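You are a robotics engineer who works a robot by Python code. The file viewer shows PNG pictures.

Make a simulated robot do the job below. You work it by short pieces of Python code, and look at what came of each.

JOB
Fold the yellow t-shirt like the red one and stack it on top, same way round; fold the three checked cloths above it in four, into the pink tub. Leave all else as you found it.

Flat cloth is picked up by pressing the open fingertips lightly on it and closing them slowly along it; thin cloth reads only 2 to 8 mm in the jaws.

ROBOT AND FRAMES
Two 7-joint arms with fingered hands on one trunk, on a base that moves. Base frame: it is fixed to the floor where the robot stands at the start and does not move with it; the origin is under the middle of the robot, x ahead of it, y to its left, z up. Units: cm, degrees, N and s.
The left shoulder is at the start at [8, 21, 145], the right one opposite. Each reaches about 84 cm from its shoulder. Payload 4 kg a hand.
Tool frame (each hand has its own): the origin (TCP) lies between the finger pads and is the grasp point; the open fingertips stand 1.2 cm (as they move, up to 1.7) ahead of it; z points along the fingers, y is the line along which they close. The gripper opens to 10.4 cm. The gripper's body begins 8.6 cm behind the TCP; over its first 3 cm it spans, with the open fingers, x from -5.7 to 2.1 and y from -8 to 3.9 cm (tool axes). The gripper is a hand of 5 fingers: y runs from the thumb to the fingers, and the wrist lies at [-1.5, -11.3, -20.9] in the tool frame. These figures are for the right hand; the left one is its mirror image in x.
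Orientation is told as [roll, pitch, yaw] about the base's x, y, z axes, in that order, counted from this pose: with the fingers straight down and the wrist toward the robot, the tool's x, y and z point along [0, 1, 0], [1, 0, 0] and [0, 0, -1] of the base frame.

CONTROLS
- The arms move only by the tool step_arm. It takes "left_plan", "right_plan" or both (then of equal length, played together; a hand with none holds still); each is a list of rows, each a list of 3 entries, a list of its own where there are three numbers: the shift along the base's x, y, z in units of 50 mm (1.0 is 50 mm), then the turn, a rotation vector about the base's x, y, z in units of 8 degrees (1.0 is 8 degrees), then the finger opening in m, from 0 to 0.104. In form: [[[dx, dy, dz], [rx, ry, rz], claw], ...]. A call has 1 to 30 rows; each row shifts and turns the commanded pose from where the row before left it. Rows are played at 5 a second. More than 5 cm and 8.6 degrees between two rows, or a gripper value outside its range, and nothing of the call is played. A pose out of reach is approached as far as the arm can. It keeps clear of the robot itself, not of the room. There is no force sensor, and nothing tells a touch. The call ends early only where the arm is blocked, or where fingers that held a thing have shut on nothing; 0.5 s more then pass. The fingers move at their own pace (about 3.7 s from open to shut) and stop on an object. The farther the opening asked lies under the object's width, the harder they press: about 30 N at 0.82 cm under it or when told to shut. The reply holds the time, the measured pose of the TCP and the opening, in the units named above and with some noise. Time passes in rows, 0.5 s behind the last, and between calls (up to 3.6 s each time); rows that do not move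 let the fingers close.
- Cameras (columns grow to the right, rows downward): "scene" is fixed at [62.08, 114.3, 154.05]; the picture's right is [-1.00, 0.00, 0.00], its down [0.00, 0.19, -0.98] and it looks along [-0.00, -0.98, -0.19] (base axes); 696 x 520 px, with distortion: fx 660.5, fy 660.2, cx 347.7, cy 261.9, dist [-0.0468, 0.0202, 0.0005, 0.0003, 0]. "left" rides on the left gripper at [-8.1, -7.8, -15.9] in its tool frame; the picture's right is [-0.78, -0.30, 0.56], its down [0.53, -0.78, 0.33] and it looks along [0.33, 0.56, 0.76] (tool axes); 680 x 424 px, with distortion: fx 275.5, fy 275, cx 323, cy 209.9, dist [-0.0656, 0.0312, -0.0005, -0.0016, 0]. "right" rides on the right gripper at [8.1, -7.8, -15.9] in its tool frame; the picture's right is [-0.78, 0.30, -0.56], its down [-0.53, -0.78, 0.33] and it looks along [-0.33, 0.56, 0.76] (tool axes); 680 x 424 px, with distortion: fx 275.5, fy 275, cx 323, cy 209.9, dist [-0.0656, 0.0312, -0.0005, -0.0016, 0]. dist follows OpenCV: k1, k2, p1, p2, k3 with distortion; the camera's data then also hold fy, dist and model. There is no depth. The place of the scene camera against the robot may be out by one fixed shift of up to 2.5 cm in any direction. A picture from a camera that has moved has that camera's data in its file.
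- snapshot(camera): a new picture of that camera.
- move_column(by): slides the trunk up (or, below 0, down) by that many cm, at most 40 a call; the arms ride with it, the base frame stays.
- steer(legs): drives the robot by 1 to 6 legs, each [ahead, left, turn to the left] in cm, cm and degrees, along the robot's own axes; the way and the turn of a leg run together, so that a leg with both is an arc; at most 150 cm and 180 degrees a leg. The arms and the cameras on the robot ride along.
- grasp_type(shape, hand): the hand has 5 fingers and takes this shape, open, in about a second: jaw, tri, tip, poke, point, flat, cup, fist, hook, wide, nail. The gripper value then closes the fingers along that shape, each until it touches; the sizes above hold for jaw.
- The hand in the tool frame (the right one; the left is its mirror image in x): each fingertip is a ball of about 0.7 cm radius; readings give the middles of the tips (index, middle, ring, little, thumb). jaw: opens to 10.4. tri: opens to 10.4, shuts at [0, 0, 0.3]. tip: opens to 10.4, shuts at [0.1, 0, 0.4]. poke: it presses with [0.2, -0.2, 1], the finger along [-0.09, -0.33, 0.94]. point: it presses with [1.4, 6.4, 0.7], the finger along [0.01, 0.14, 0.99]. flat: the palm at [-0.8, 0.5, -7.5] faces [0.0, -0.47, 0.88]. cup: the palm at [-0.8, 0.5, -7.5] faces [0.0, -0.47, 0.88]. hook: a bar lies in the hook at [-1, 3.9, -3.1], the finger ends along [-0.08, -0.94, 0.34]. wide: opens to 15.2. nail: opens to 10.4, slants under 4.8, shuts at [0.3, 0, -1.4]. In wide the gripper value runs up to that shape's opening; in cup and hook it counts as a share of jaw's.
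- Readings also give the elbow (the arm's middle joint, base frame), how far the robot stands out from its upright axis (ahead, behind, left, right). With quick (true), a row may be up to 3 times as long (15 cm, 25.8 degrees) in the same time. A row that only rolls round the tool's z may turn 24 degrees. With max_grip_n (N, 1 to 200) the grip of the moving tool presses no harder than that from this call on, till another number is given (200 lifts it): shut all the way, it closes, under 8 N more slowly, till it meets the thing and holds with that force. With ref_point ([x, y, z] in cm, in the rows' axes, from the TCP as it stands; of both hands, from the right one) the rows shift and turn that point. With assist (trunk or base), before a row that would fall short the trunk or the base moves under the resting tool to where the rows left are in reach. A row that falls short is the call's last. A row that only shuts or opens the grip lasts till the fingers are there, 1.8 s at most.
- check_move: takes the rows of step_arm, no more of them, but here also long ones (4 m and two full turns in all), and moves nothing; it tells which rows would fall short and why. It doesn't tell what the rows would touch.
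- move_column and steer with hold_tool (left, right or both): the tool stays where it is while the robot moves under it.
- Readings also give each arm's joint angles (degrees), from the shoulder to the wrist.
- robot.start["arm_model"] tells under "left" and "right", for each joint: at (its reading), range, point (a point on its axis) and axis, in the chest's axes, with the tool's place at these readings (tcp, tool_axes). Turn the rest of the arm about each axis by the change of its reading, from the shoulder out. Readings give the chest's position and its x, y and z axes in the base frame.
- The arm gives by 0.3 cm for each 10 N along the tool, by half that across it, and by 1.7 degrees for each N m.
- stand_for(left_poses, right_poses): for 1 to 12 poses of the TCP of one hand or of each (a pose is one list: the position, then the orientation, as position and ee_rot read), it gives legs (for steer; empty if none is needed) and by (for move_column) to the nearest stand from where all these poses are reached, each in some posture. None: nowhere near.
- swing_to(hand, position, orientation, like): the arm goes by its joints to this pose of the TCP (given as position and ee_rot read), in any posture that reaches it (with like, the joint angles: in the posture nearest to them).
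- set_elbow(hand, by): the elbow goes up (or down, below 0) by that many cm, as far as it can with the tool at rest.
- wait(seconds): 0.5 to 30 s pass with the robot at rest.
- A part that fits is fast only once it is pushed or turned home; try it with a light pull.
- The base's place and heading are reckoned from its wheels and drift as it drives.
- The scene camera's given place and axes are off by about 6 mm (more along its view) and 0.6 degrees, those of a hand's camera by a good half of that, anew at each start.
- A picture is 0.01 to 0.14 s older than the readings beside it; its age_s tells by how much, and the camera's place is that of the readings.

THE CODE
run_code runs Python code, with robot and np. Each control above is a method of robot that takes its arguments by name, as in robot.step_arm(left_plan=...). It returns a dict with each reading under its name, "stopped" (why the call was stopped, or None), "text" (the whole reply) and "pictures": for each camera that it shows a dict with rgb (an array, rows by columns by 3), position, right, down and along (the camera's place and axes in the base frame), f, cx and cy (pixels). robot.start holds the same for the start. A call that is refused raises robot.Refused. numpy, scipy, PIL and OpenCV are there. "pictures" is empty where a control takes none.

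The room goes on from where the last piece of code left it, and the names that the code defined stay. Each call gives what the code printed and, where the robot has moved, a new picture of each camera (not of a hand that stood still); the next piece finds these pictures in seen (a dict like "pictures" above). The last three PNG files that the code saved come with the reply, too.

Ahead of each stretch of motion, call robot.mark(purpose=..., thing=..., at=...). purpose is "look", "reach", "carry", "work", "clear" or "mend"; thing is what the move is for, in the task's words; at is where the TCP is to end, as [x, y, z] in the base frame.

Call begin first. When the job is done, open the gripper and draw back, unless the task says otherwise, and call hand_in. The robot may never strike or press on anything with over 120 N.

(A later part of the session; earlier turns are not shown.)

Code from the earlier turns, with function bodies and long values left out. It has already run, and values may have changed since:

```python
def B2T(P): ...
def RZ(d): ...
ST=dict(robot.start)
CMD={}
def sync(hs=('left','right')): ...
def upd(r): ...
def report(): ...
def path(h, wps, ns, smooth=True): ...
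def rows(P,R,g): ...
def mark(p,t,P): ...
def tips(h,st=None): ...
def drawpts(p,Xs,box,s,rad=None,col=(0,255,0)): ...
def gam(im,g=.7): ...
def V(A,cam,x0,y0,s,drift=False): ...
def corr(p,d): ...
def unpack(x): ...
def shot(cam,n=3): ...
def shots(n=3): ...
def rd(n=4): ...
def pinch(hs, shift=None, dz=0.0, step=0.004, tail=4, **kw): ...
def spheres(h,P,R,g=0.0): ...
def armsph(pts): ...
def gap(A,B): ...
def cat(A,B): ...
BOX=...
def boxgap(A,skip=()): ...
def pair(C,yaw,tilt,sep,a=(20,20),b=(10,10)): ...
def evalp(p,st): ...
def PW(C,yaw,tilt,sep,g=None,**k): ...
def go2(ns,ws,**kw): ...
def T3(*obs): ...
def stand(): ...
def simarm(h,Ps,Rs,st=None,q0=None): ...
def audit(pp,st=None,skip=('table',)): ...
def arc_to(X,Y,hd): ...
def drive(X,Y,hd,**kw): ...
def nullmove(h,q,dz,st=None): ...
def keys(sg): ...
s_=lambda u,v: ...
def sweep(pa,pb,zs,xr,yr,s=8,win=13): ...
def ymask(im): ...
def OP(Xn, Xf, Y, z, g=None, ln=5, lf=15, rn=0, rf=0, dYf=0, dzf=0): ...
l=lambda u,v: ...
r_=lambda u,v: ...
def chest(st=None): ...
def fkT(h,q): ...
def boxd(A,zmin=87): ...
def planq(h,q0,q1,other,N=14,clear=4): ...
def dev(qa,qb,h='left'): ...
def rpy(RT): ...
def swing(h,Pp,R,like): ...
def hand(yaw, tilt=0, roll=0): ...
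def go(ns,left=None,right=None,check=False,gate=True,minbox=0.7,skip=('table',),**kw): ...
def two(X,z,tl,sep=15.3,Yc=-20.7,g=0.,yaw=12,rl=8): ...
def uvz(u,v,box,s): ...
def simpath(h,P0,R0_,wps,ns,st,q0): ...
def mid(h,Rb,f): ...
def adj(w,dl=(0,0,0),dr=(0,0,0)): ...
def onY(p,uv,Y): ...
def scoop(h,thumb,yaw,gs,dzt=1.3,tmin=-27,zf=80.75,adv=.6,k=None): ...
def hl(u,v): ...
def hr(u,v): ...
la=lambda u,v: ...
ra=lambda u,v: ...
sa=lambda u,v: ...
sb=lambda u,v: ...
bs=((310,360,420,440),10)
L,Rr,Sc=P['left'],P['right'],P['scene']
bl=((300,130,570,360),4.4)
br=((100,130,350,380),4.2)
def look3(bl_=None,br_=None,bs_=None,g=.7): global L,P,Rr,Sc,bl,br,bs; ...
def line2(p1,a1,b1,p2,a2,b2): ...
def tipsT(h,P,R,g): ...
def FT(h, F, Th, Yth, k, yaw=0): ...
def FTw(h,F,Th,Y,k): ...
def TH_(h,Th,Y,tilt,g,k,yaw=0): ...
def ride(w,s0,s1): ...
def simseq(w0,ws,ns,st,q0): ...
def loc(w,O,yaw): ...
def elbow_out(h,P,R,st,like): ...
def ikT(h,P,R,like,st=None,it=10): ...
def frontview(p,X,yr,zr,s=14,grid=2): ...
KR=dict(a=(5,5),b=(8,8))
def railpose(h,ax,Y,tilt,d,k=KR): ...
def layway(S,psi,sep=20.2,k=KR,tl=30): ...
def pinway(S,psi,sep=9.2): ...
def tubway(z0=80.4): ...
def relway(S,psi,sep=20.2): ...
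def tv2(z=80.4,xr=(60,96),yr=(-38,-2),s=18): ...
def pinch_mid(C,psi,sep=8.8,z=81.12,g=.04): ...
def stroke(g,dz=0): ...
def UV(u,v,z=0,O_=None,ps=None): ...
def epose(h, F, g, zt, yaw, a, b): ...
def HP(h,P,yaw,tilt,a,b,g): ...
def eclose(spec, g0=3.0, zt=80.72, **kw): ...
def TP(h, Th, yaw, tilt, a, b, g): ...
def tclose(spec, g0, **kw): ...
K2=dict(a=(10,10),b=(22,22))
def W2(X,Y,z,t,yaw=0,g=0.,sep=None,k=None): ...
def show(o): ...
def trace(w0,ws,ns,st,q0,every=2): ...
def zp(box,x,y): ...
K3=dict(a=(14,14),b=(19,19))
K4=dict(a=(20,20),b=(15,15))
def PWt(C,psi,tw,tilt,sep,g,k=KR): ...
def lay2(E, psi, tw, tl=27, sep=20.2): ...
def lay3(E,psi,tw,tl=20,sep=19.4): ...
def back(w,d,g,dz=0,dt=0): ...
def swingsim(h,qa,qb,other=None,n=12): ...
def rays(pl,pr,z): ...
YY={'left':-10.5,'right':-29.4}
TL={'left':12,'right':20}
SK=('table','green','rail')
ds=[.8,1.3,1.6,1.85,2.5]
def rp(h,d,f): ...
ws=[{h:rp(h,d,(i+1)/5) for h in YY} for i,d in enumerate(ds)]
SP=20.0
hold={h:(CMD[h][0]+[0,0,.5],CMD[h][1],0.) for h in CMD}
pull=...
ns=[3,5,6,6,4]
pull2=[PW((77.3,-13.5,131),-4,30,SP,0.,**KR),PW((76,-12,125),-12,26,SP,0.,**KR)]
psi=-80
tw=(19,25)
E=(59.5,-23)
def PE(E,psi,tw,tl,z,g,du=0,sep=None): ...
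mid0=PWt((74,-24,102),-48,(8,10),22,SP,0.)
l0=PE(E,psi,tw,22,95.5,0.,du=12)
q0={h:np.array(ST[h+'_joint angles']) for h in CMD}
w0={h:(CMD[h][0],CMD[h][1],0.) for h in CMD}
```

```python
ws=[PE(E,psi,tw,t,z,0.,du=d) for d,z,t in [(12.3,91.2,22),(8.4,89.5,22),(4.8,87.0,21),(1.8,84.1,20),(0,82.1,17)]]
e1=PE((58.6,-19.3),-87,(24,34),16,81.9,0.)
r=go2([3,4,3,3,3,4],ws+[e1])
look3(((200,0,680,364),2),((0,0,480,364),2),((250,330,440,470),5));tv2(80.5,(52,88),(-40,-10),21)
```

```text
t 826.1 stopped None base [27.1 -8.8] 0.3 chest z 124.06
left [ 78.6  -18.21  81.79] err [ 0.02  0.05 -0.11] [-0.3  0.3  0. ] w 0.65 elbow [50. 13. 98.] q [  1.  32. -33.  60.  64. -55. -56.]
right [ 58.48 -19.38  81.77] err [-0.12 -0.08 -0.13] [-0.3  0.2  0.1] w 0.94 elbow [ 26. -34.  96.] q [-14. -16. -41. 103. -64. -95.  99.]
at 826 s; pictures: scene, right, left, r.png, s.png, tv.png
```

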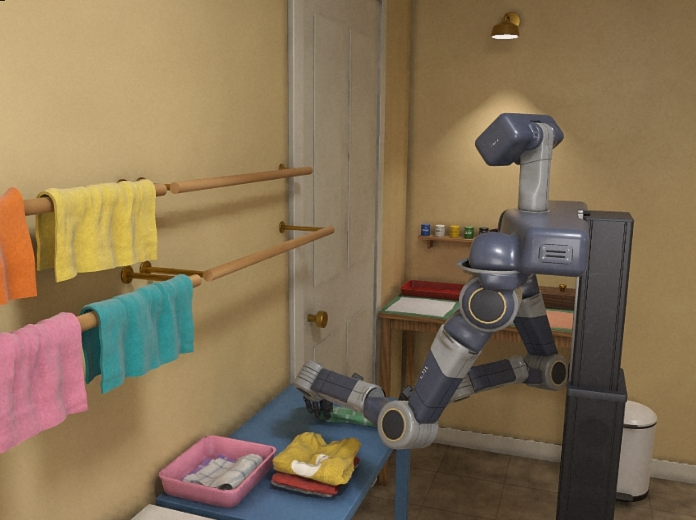

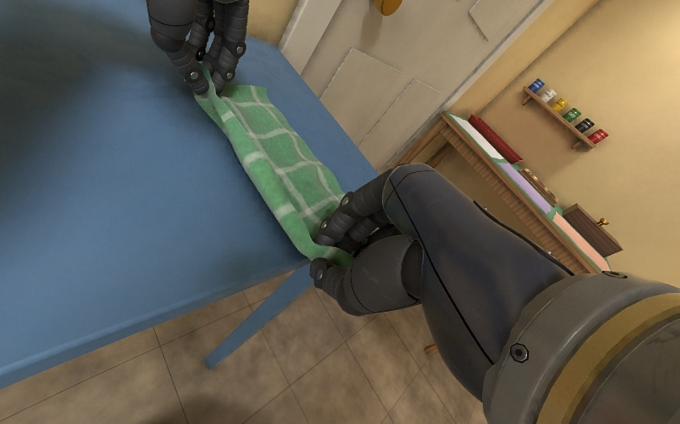

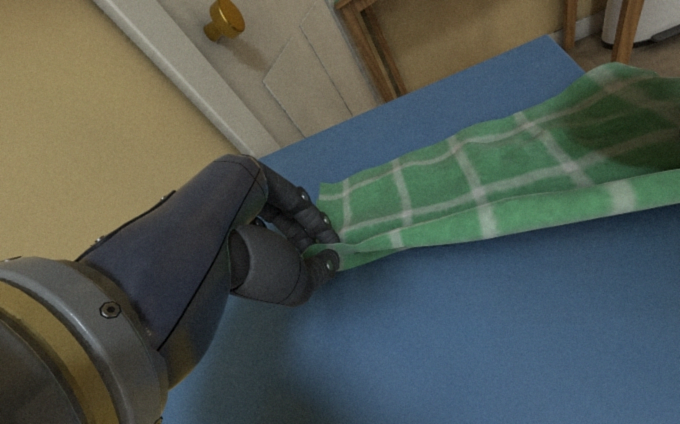

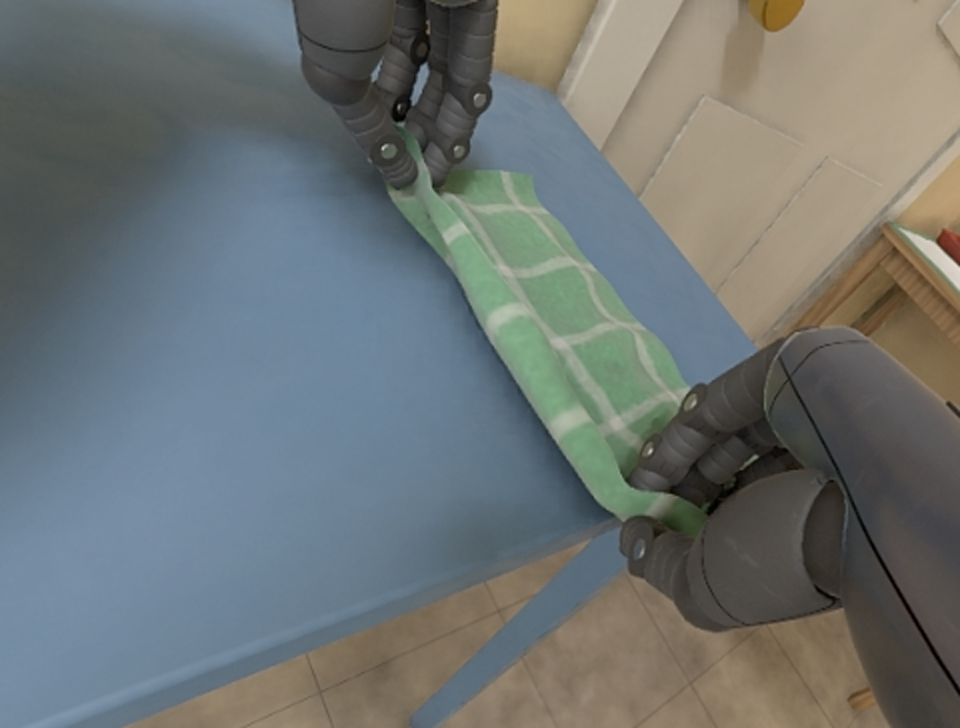

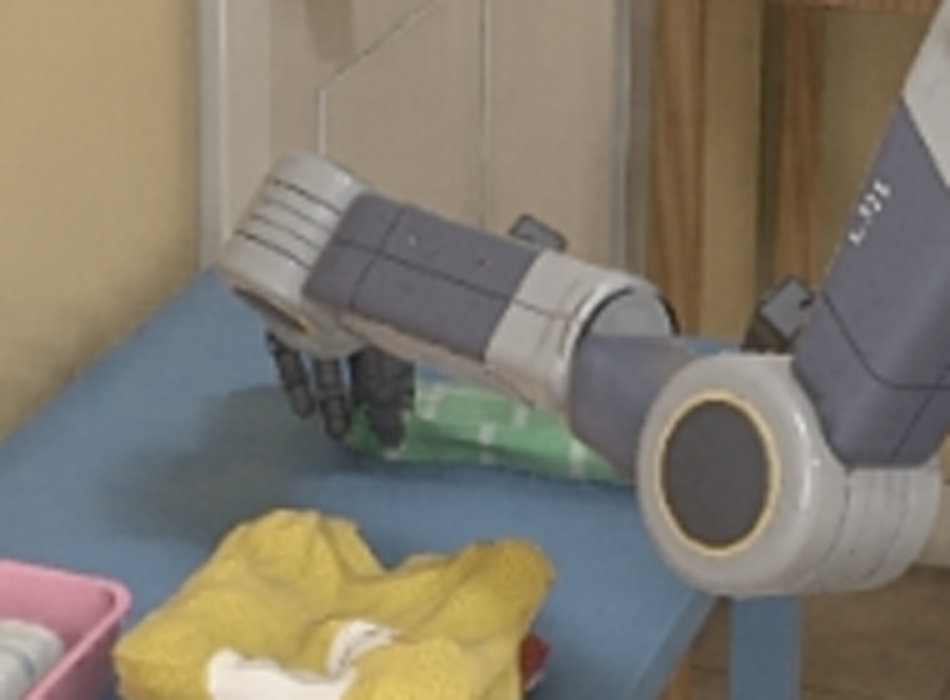

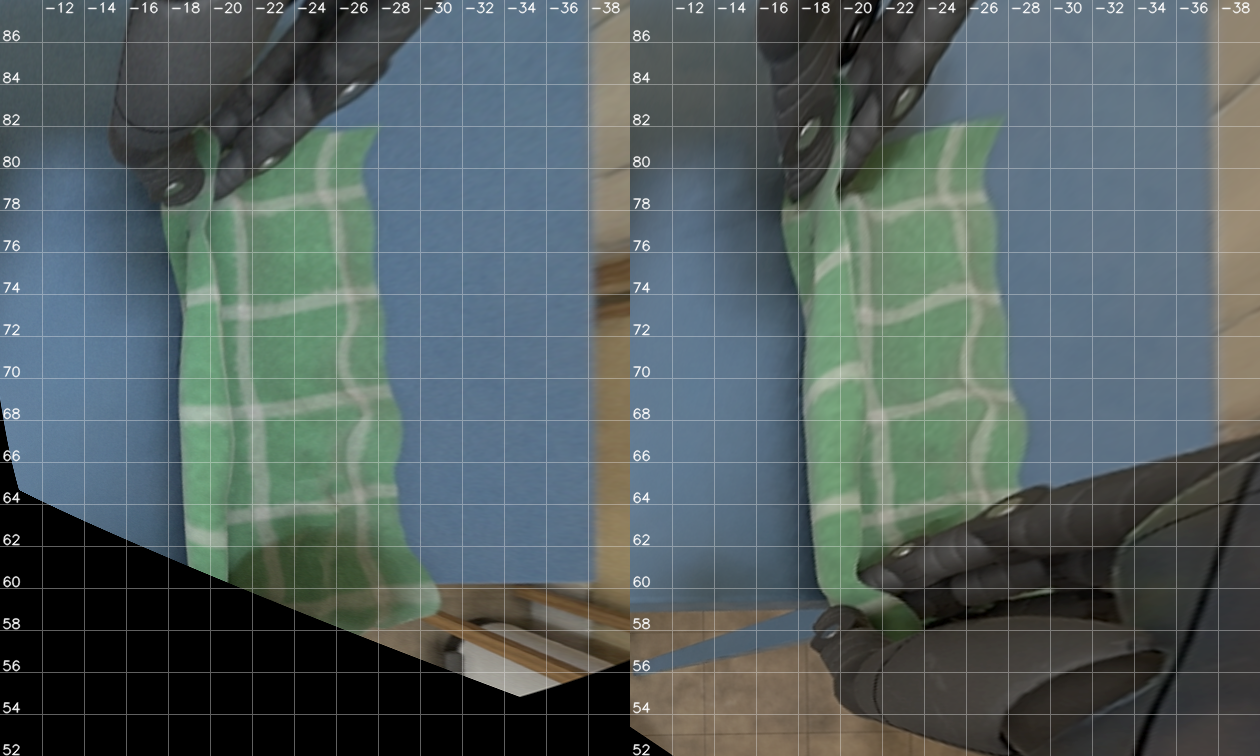

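```python
e2=back(e1,1.0,.016,0.1,4);e3=back(e1,2.5,.04,.2,8);e4=back(e1,2.8,.044,4.0,4)
mark('clear','green checked cloth',(66.5,-16.5,85.9))
r=go2([3,4,3],[e2,e3,e4])
look3(((200,0,680,364),2),((0,0,480,364),2),((250,330,440,470),5));tv2(80.5,(52,88),(-40,-10),21)
f0={'left':HP('left',(73,-11,88),-40,14,8,12,.05),'right':HP('right',(57.5,-22,87.5),-32,12,6,12,.05)}
f1={'left':HP('left',(64,-11,88),-16,20,9,18,.056),'right':HP('right',(58.5,-26,87),-8,20,9,18,.056)}
f2={'left':TP('left',(52.6,-17.0,81.5),0,40,10,22,6.0),'right':TP('right',(52.6,-26.3,81.5),0,40,10,22,6.0)}
q0={h:np.array(ST[h+'_joint angles']) for h in CMD};w0={h:(CMD[h][0],CMD[h][1],0.044) for h in CMD}
ns=[4,6,8];ws=[f0,f1,f2]
show(simseq(w0,ws,ns,stand(),q0));trace(w0,ws,ns,stand(),q0,3)
```

```text
t 828.7 stopped None base [27.1 -8.8] 0.3 chest z 124.06
left [ 77.51 -15.6   85.79] err [-0.02  0.05 -0.11] [-0.1  0.3  0.2] w 4.45 elbow [49. 14. 98.] q [  5.  32. -34.  71.  56. -65. -45.]
right [ 56.62 -17.29  85.75] err [-0.1  -0.06 -0.15] [ 0.1  0.1 -0.1] w 4.32 elbow [ 28. -33.  95.] q [ -14.  -12.  -48.  111.  -60. -106.   96.]
{'left': (0.0, 24, 5.0, 'stack'), 'right': (0.0, 9, 13.7, 'stack')} 2.8 {'left': [5.0, -41.0, -42.0, 94.0, 21.0, 25.0, -35.0], 'right': [-7.0, -53.0, 15.0, 104.0, -42.0, 42.0, 53.0]}
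left [[4, 32, -35, 70], [14, 17, -34, 91], [16, 1, -33, 104], [16, -18, -33, 114], [11, -34, -31, 116], [4, -41, -33, 109], [5, -41, -42, 94]] err 0.0 mg 24
right [[-11, -12, -50, 111], [-16, -34, -30, 125], [-26, -46, -7, 130], [-37, -55, 12, 127], [-31, -57, 15, 121], [-16, -55, 14, 114], [-7, -53, 15, 104]] err 0.0 mg 9
at 829 s; pictures: scene, right, left, r.png, s.png, tv.png
```

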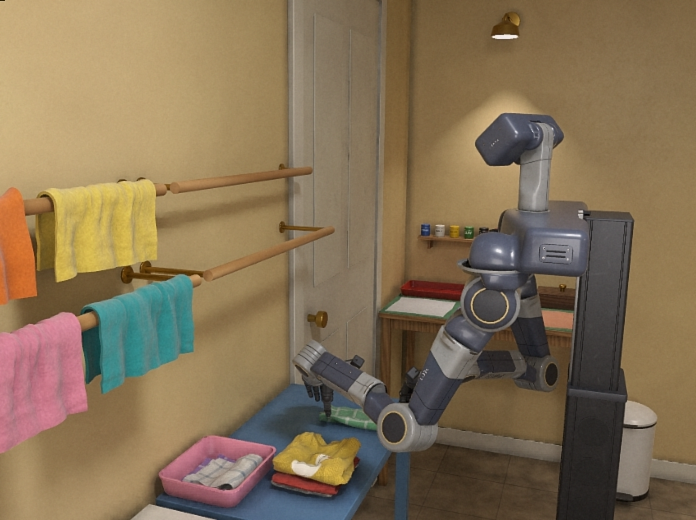

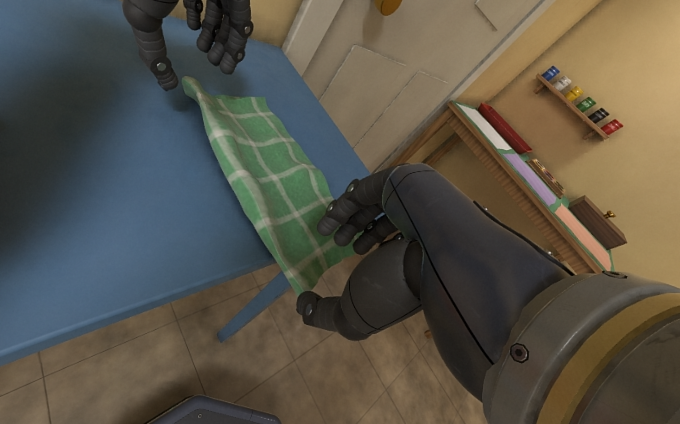

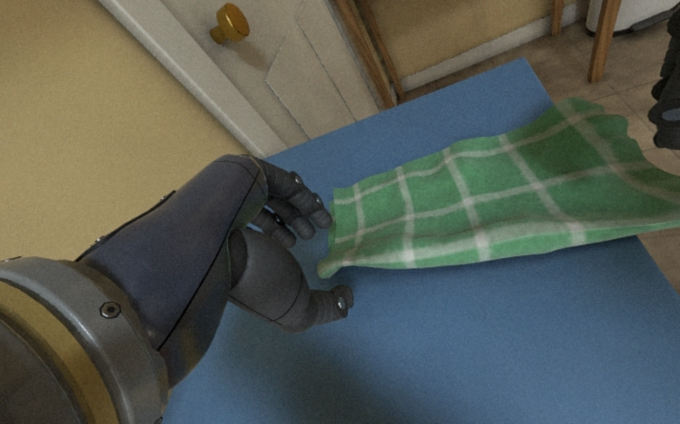

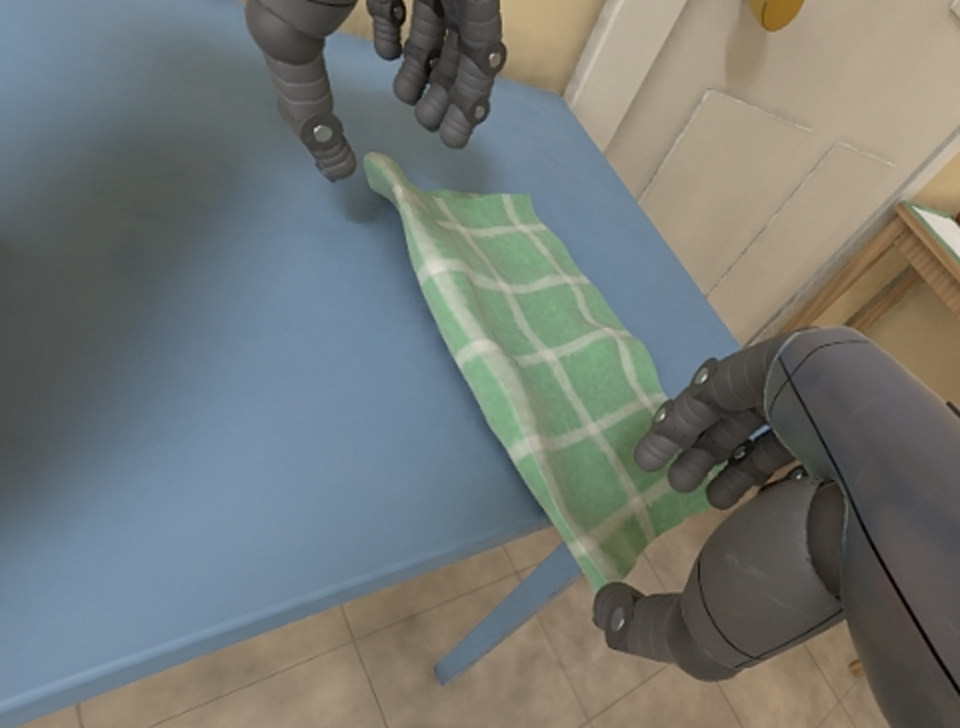

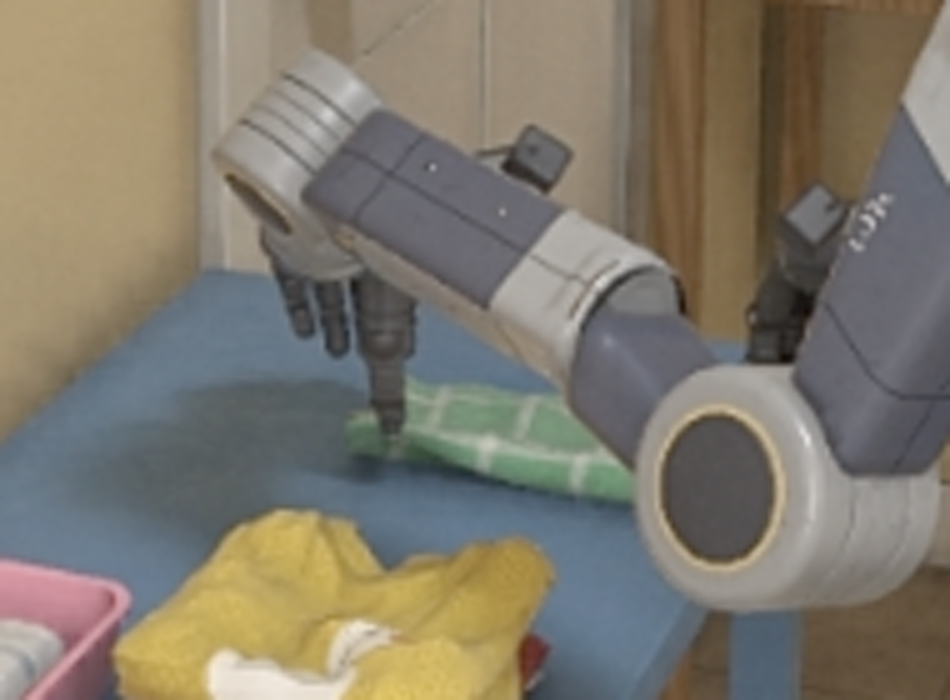

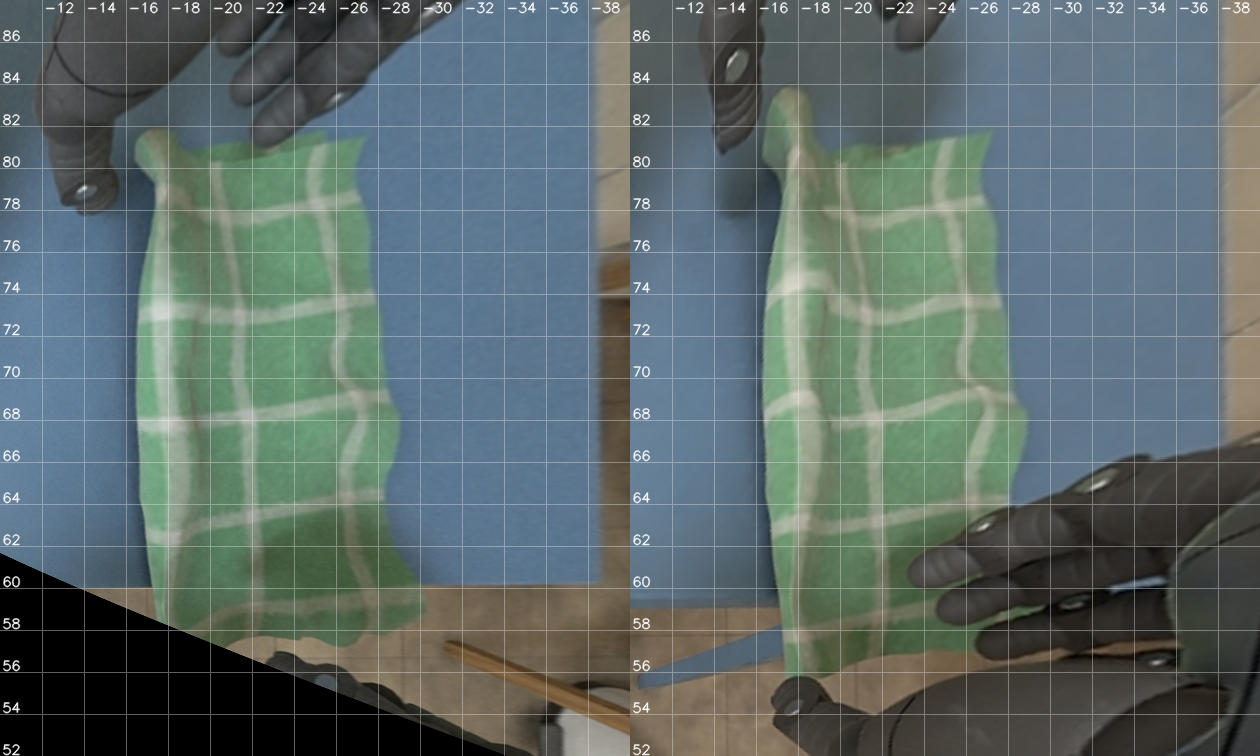

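```python
Rl=CMD['left'][1]
p1={'left':(np.array([79.6,-17.0,84.6]),Rl,.044),'right':(CMD['right'][0]+[.2,-1.2,.8],mid('right',f0['right'][1],.3),.046)}
p2={'left':(np.array([79.6,-16.9,81.8]),Rl,.044),'right':(CMD['right'][0]+[.5,-2.8,1.4],mid('right',f0['right'][1],.6),.048)}
p3={'left':(np.array([78.6,-13.9,81.7]),Rl,.044),'right':f0['right']}
f0b={'left':HP('left',(74,-11,87.5),-42,12,8,12,.05),'right':HP('right',(58,-24.5,87.3),-18,16,8,15,.053)}
print(tipsT('left',p3['left'][0],Rl,4.4).round(1).tolist())
mark('work','green checked cloth',(78.6,-13.9,81.7))
r=go2([3,3,4,5],[p1,p2,p3,f0b])
mark('reach','green checked cloth',(59,-22.5,82))
r=go2([6,8],[f1,f2])
look3(((240,130,560,400),3),((130,130,450,400),3),((290,380,440,470),6))
```

```text
[[79.1, -16.8, 82.1], [80.7, -16.2, 81.8], [82.3, -15.7, 82.1], [83.7, -14.8, 83.3], [77.5, -11.2, 80.8]]
t 832.4 stopped None base [27.1 -8.8] 0.3 chest z 124.06
left [ 74.06 -11.01  87.4 ] err [ 0.06 -0.01 -0.1 ] [0.1 0.2 0. ] w 4.94 elbow [41. 15. 95.] q [ 14.  16. -34.  92.  42. -66. -30.]
right [ 57.96 -24.59  87.24] err [-0.04 -0.09 -0.06] [0.1 0.2 0.1] w 5.2 elbow [ 15. -44. 107.] q [-35. -51.   3. 130. -43. -36.  72.]
t 836.5 stopped None base [27.1 -8.8] 0.3 chest z 124.05
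left [ 55.18 -17.6   84.09] err [ 0.02 -0.08 -0.18] [ 0.  -0.  -0.4] w 5.93 elbow [ 14.  12. 102.] q [  4. -41. -42.  94.  23.  25. -35.]
right [ 55.15 -25.85  84.18] err [-0.01 -0.07 -0.09] [ 0.1  0.1 -0.2] w 5.85 elbow [ 10. -32. 107.] q [ -5. -52.  15. 104. -44.  42.  54.]
at 836 s; pictures: scene, right, left, l.png, r.png, s.png
```

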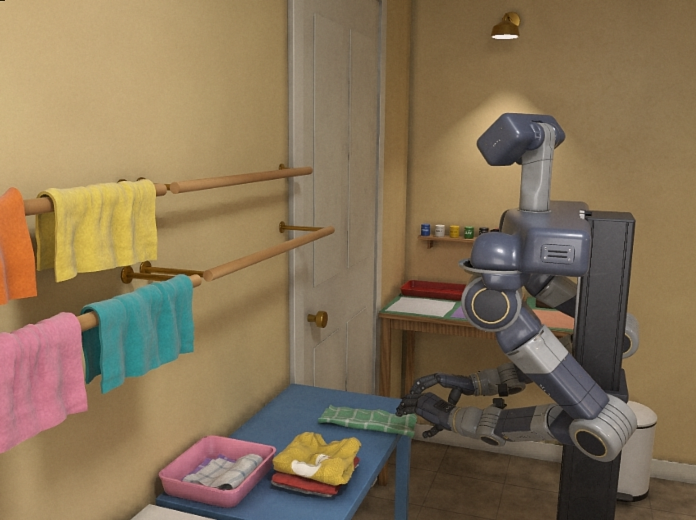

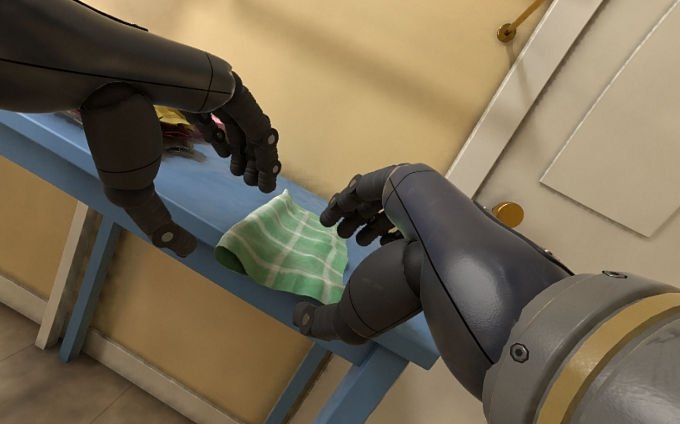

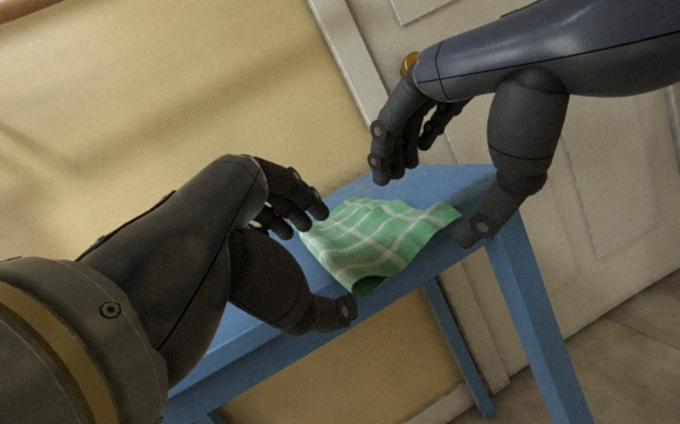

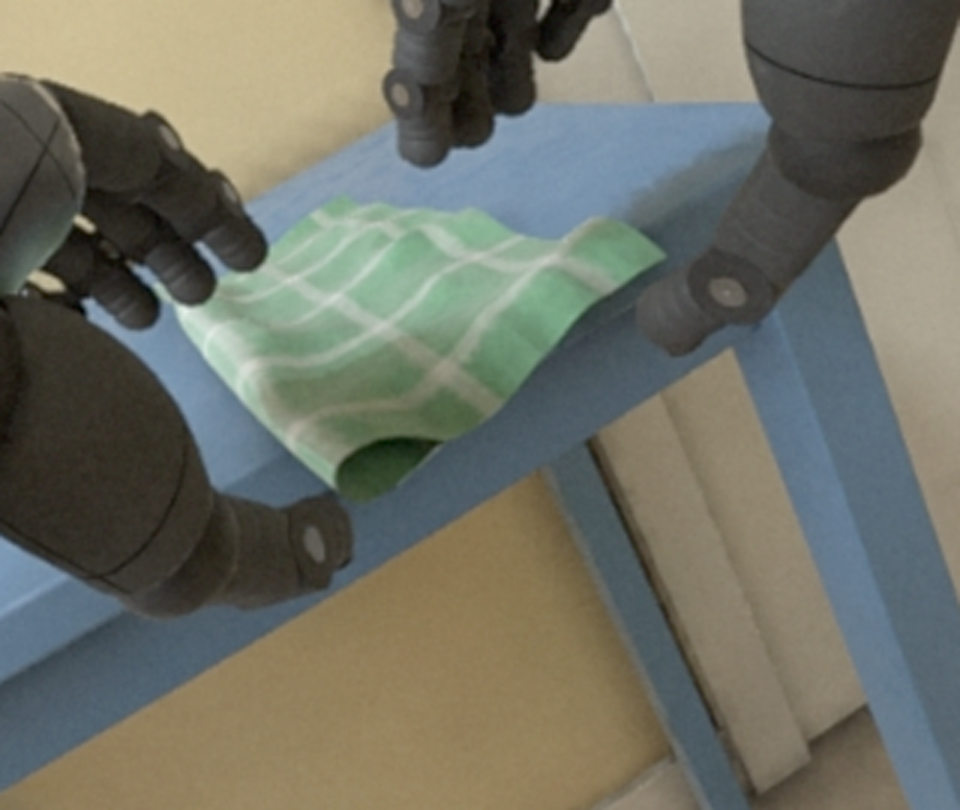

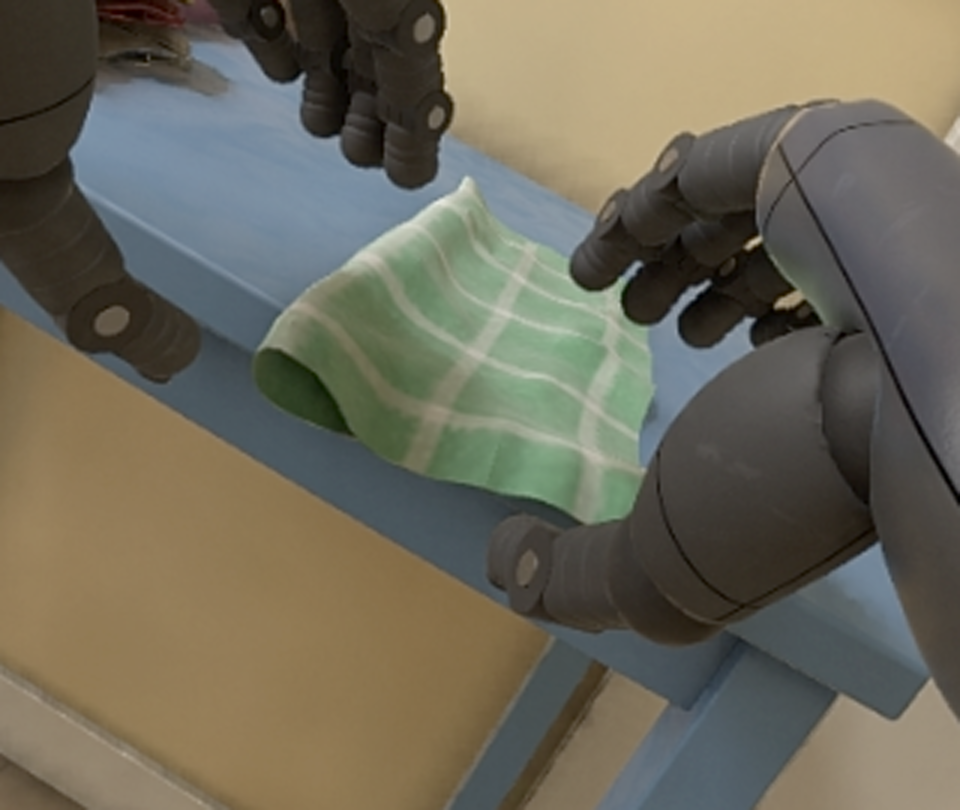

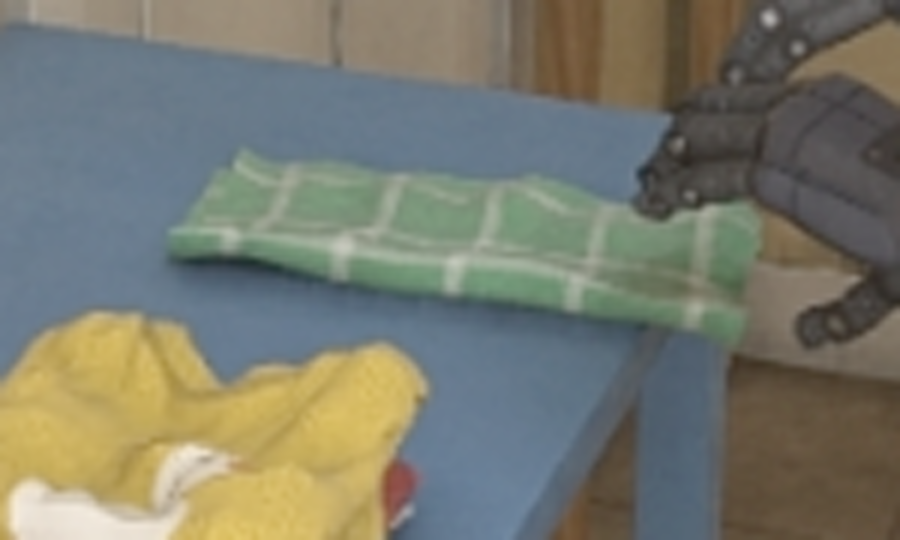

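```python
print('closed',T3((L,zp(bl,335,480)),(Rr,zp(br,253,372))),'stripe end',T3((L,zp(bl,615,288)),(Rr,zp(br,587,522))),T3((L,zp(bl,493,410)),(Rr,zp(br,415,468))))
g0={'left':TP('left',(52.9,-18.4,78.6),0,47,10,22,6.2),'right':TP('right',(52.9,-26.5,78.6),0,47,10,22,6.2)}
g1={'left':TP('left',(54.6,-19.0,77.0),0,52,10,22,6.4),'right':TP('right',(54.6,-26.6,77.0),0,52,10,22,6.4)}
r=go2([4,3],[g0,g1])
look3(((280,150,500,340),4.5),((150,130,400,340),4),None)
```

```text
closed (array([ 55.5, -18.1,  80.2]), [0.15, 0.15]) stripe end (array([ 57.5, -27.8,  80. ]), [0.07, 0.07]) (array([ 57. , -22.9,  79. ]), [0.1, 0.1])
t 838.4 stopped None base [27.1 -8.8] 0.3 chest z 124.05
left [ 56.67 -19.57  80.26] err [ 0.03 -0.02 -0.15] [-0.1  0.1 -0.2] w 6.37 elbow [20. 12. 98.] q [  6. -28. -49.  72.  20.  46. -30.]
right [ 56.59 -26.09  80.35] err [-0.05 -0.04 -0.06] [-0. -0. -0.] w 6.21 elbow [ 14. -30. 103.] q [ -0. -41.  15.  84. -39.  61.  39.]
at 838 s; pictures: scene, right, left, l.png, r.png, s.png
```

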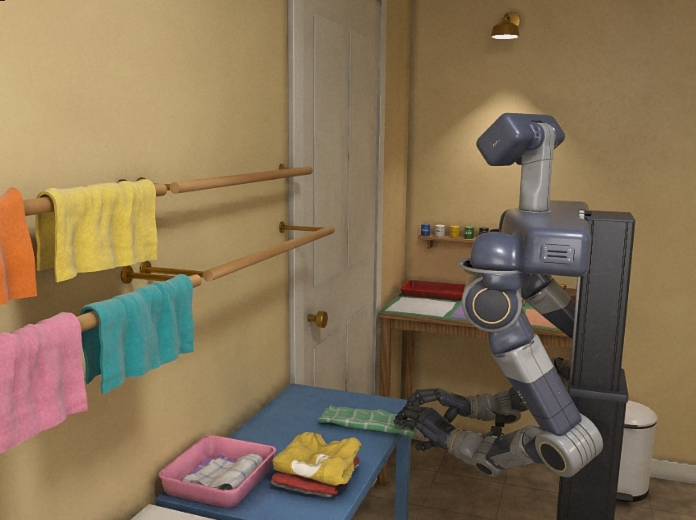

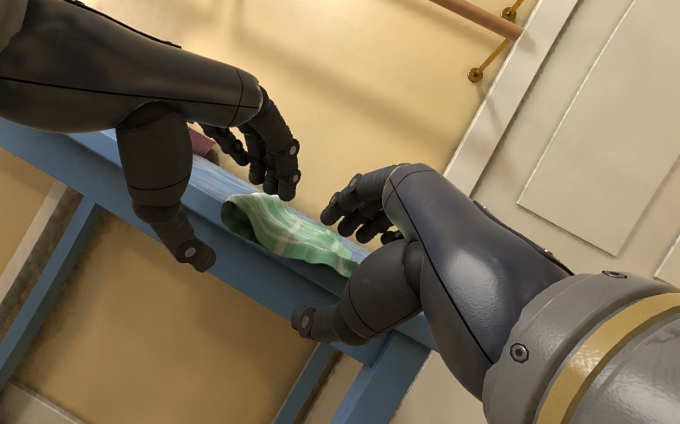

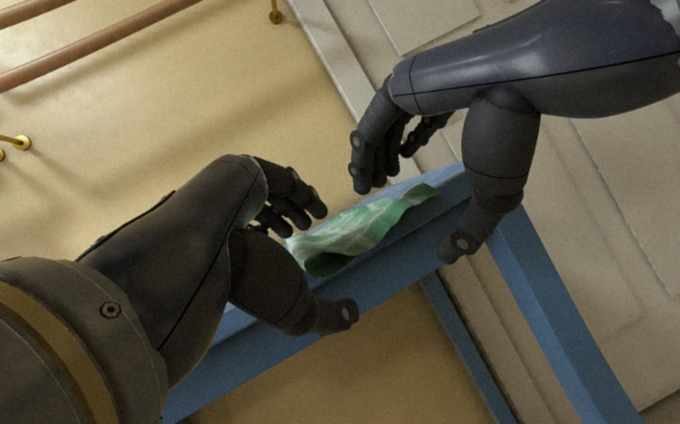

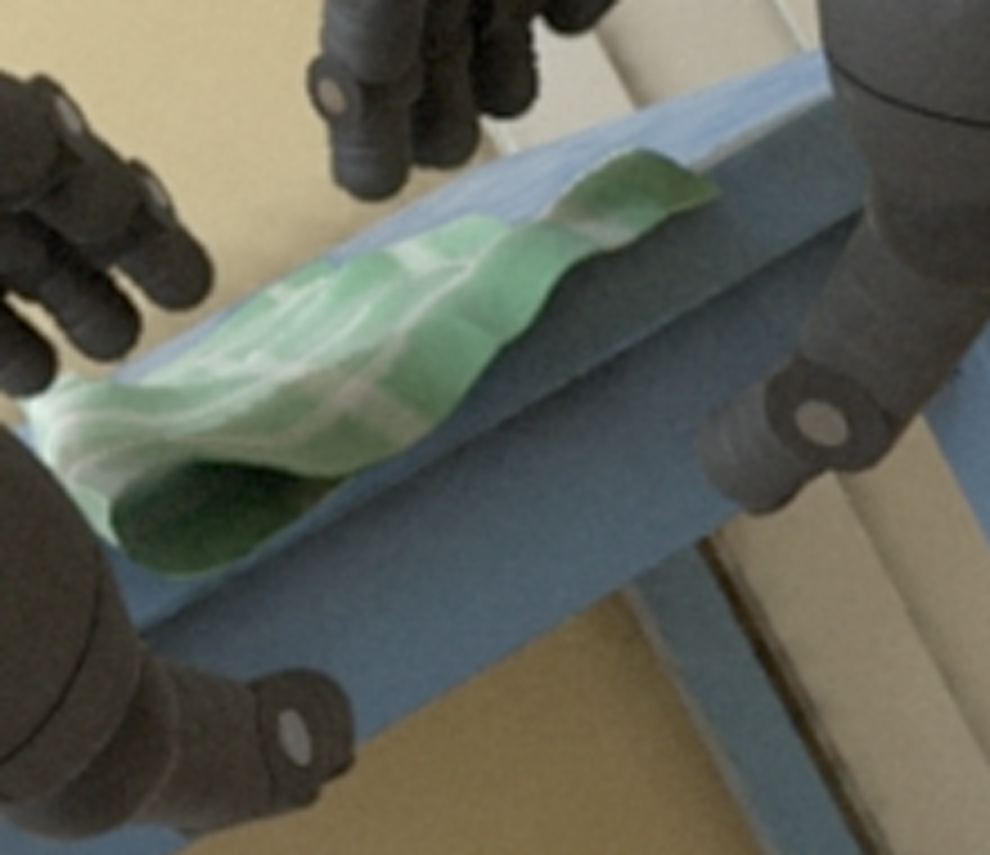

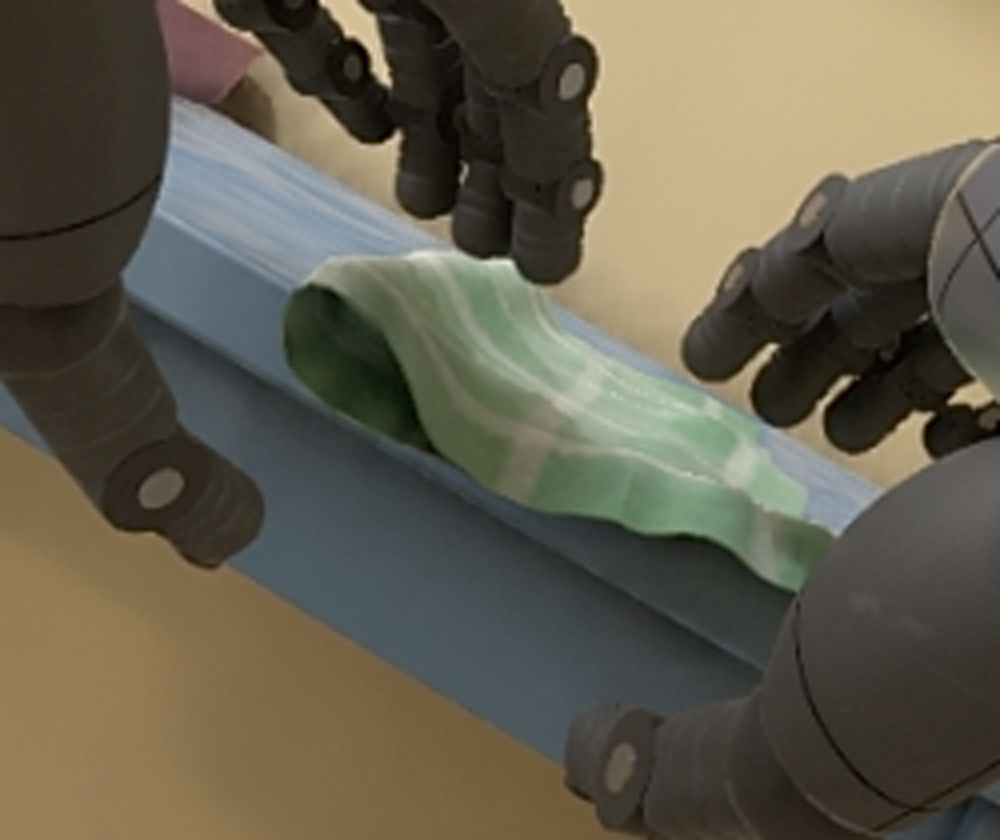

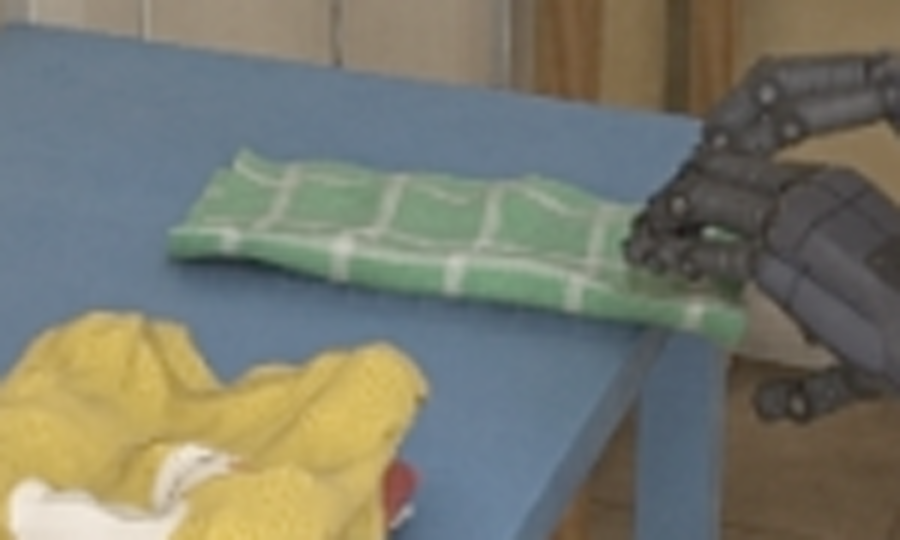

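```python
print(K2,K3,K4)
report()
```

```text
{'a': (10, 10), 'b': (22, 22)} {'a': (14, 14), 'b': (19, 19)} {'a': (20, 20), 'b': (15, 15)}
t 838.4 stopped None base [27.1 -8.8] 0.3 chest z 124.05
left [ 56.67 -19.57  80.26] err [ 0.03 -0.02 -0.15] [-0.1  0.1 -0.2] w 6.37 elbow [20. 12. 98.] q [  6. -28. -49.  72.  20.  46. -30.]
right [ 56.59 -26.09  80.35] err [-0.05 -0.04 -0.06] [-0. -0. -0.] w 6.21 elbow [ 14. -30. 103.] q [ -0. -41.  15.  84. -39.  61.  39.]
at 838 s; pictures: none, as the robot has not moved
```

```python
print(bl,br,bs)
look3(((0,0,680,424),2),((0,0,680,424),2),((0,0,696,520),2)) if False else None
```

```text
((280, 150, 500, 340), 4.5) ((150, 130, 400, 340), 4) ((290, 380, 440, 470), 6)
at 838 s; pictures: none, as the robot has not moved
```

```python
look3(((130,60,600,400),2.6),((80,60,550,400),2.6),((250,330,500,500),4.5))
```

```text
at 838 s; pictures: l.png, r.png, s.png
```

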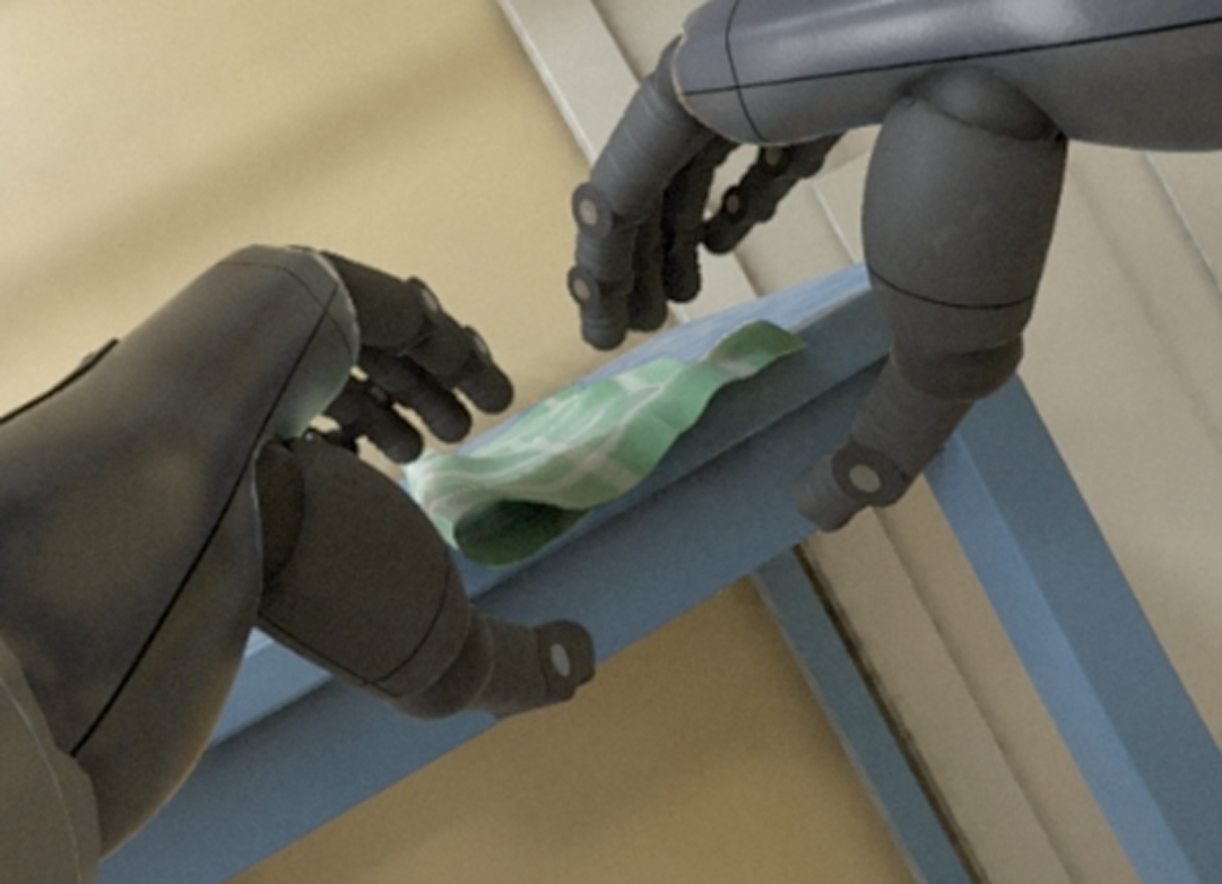

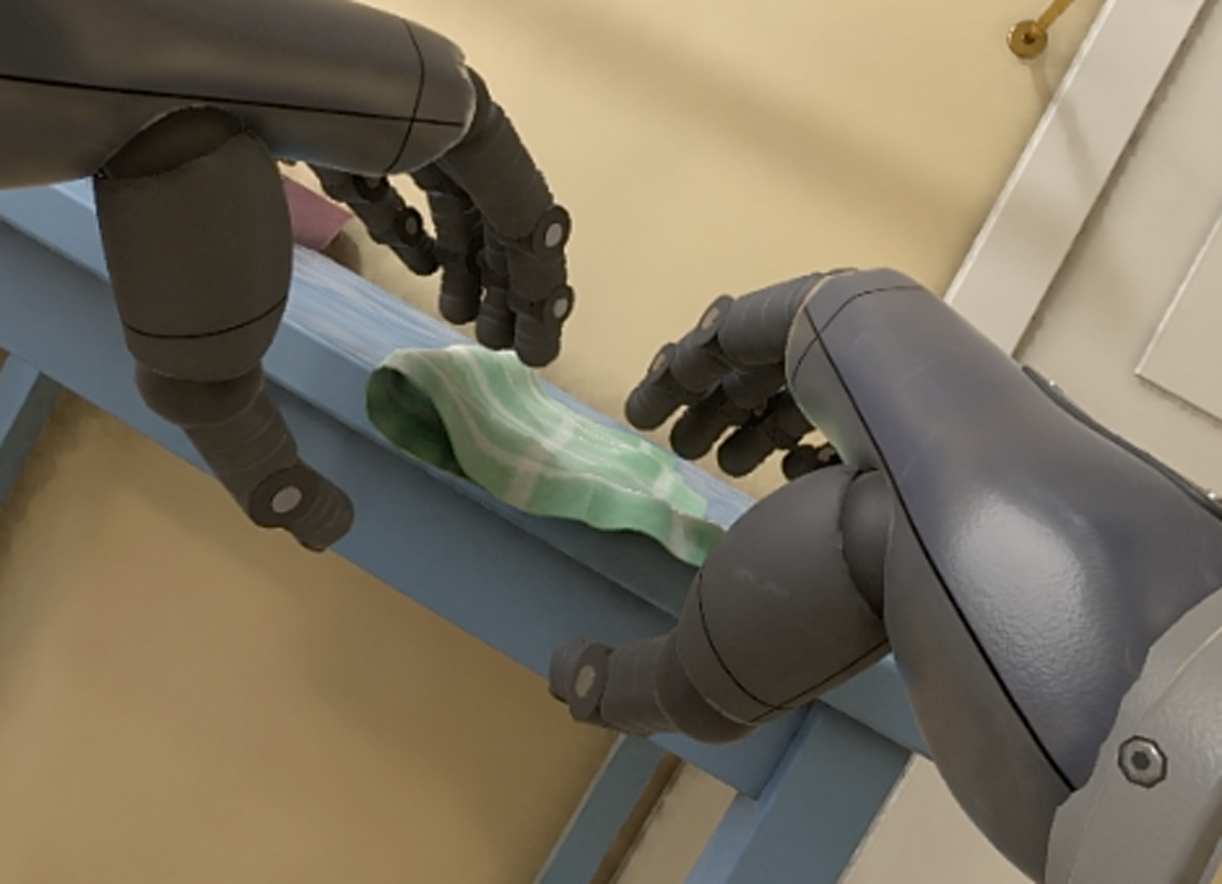

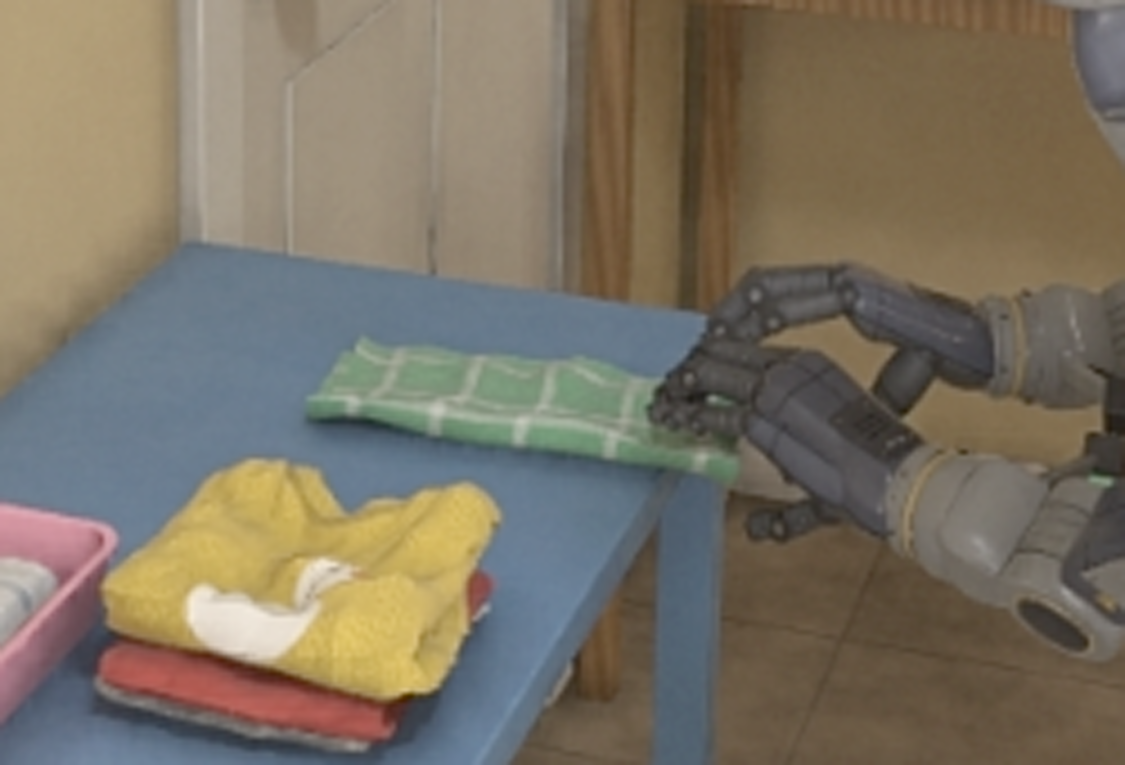

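```python
mark('reach','green checked cloth',(59.5,-20,83))
Lw=[TP('left',(58.2,-19.5,76.9),0,52,10,22,6.4),TP('left',(58.3,-19.5,78.8),0,48,10,22,6.4),TP('left',(58.1,-19.5,80.6),0,44,10,22,6.4)]
Rw=[TP('right',(56.3,-27.2,76.8),0,52,10,22,6.9),TP('right',(57.4,-27.3,76.6),0,52,10,22,7.3),TP('right',(58.0,-27.3,76.5),0,52,10,22,7.4)]
print(tipsT('right',Rw[-1][0],Rw[-1][1],7.4).round(1))
r=go([3,2,2],left=Lw,right=Rw)
report()
look3(((230,130,560,360),3.5),((130,110,460,340),3.5),((290,380,440,470),6))
```

```text
[[ 62.8 -25.3  83.8]
 [ 63.5 -26.8  83.6]
 [ 63.9 -28.5  83.7]
 [ 63.4 -30.4  84.5]
 [ 58.  -27.3  76.5]]
t 840.3 stopped None base [27.1 -8.8] 0.3 chest z 124.05
left [ 60.69 -20.15  83.56] err [ 0.1  -0.1  -0.13] [-0.2 -0.1 -0.2] w 6.37 elbow [19. 10. 99.] q [ 14. -31. -50.  86.  24.  26. -36.]
right [ 60.31 -26.75  80.15] err [-0.01 -0.08 -0.17] [-0.1  0.1 -0. ] w 7.33 elbow [ 16. -31. 101.] q [ -4. -35.  17.  83. -40.  57.  42.]
t 840.3 stopped None base [27.1 -8.8] 0.3 chest z 124.05
left [ 60.69 -20.15  83.56] err [ 0.1  -0.1  -0.13] [-0.2 -0.1 -0.2] w 6.37 elbow [19. 10. 99.] q [ 14. -31. -50.  86.  24.  26. -36.]
right [ 60.31 -26.75  80.15] err [-0.01 -0.08 -0.17] [-0.1  0.1 -0. ] w 7.33 elbow [ 16. -31. 101.] q [ -4. -35.  17.  83. -40.  57.  42.]
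at 840 s; pictures: scene, right, left, l.png, r.png, s.png
```

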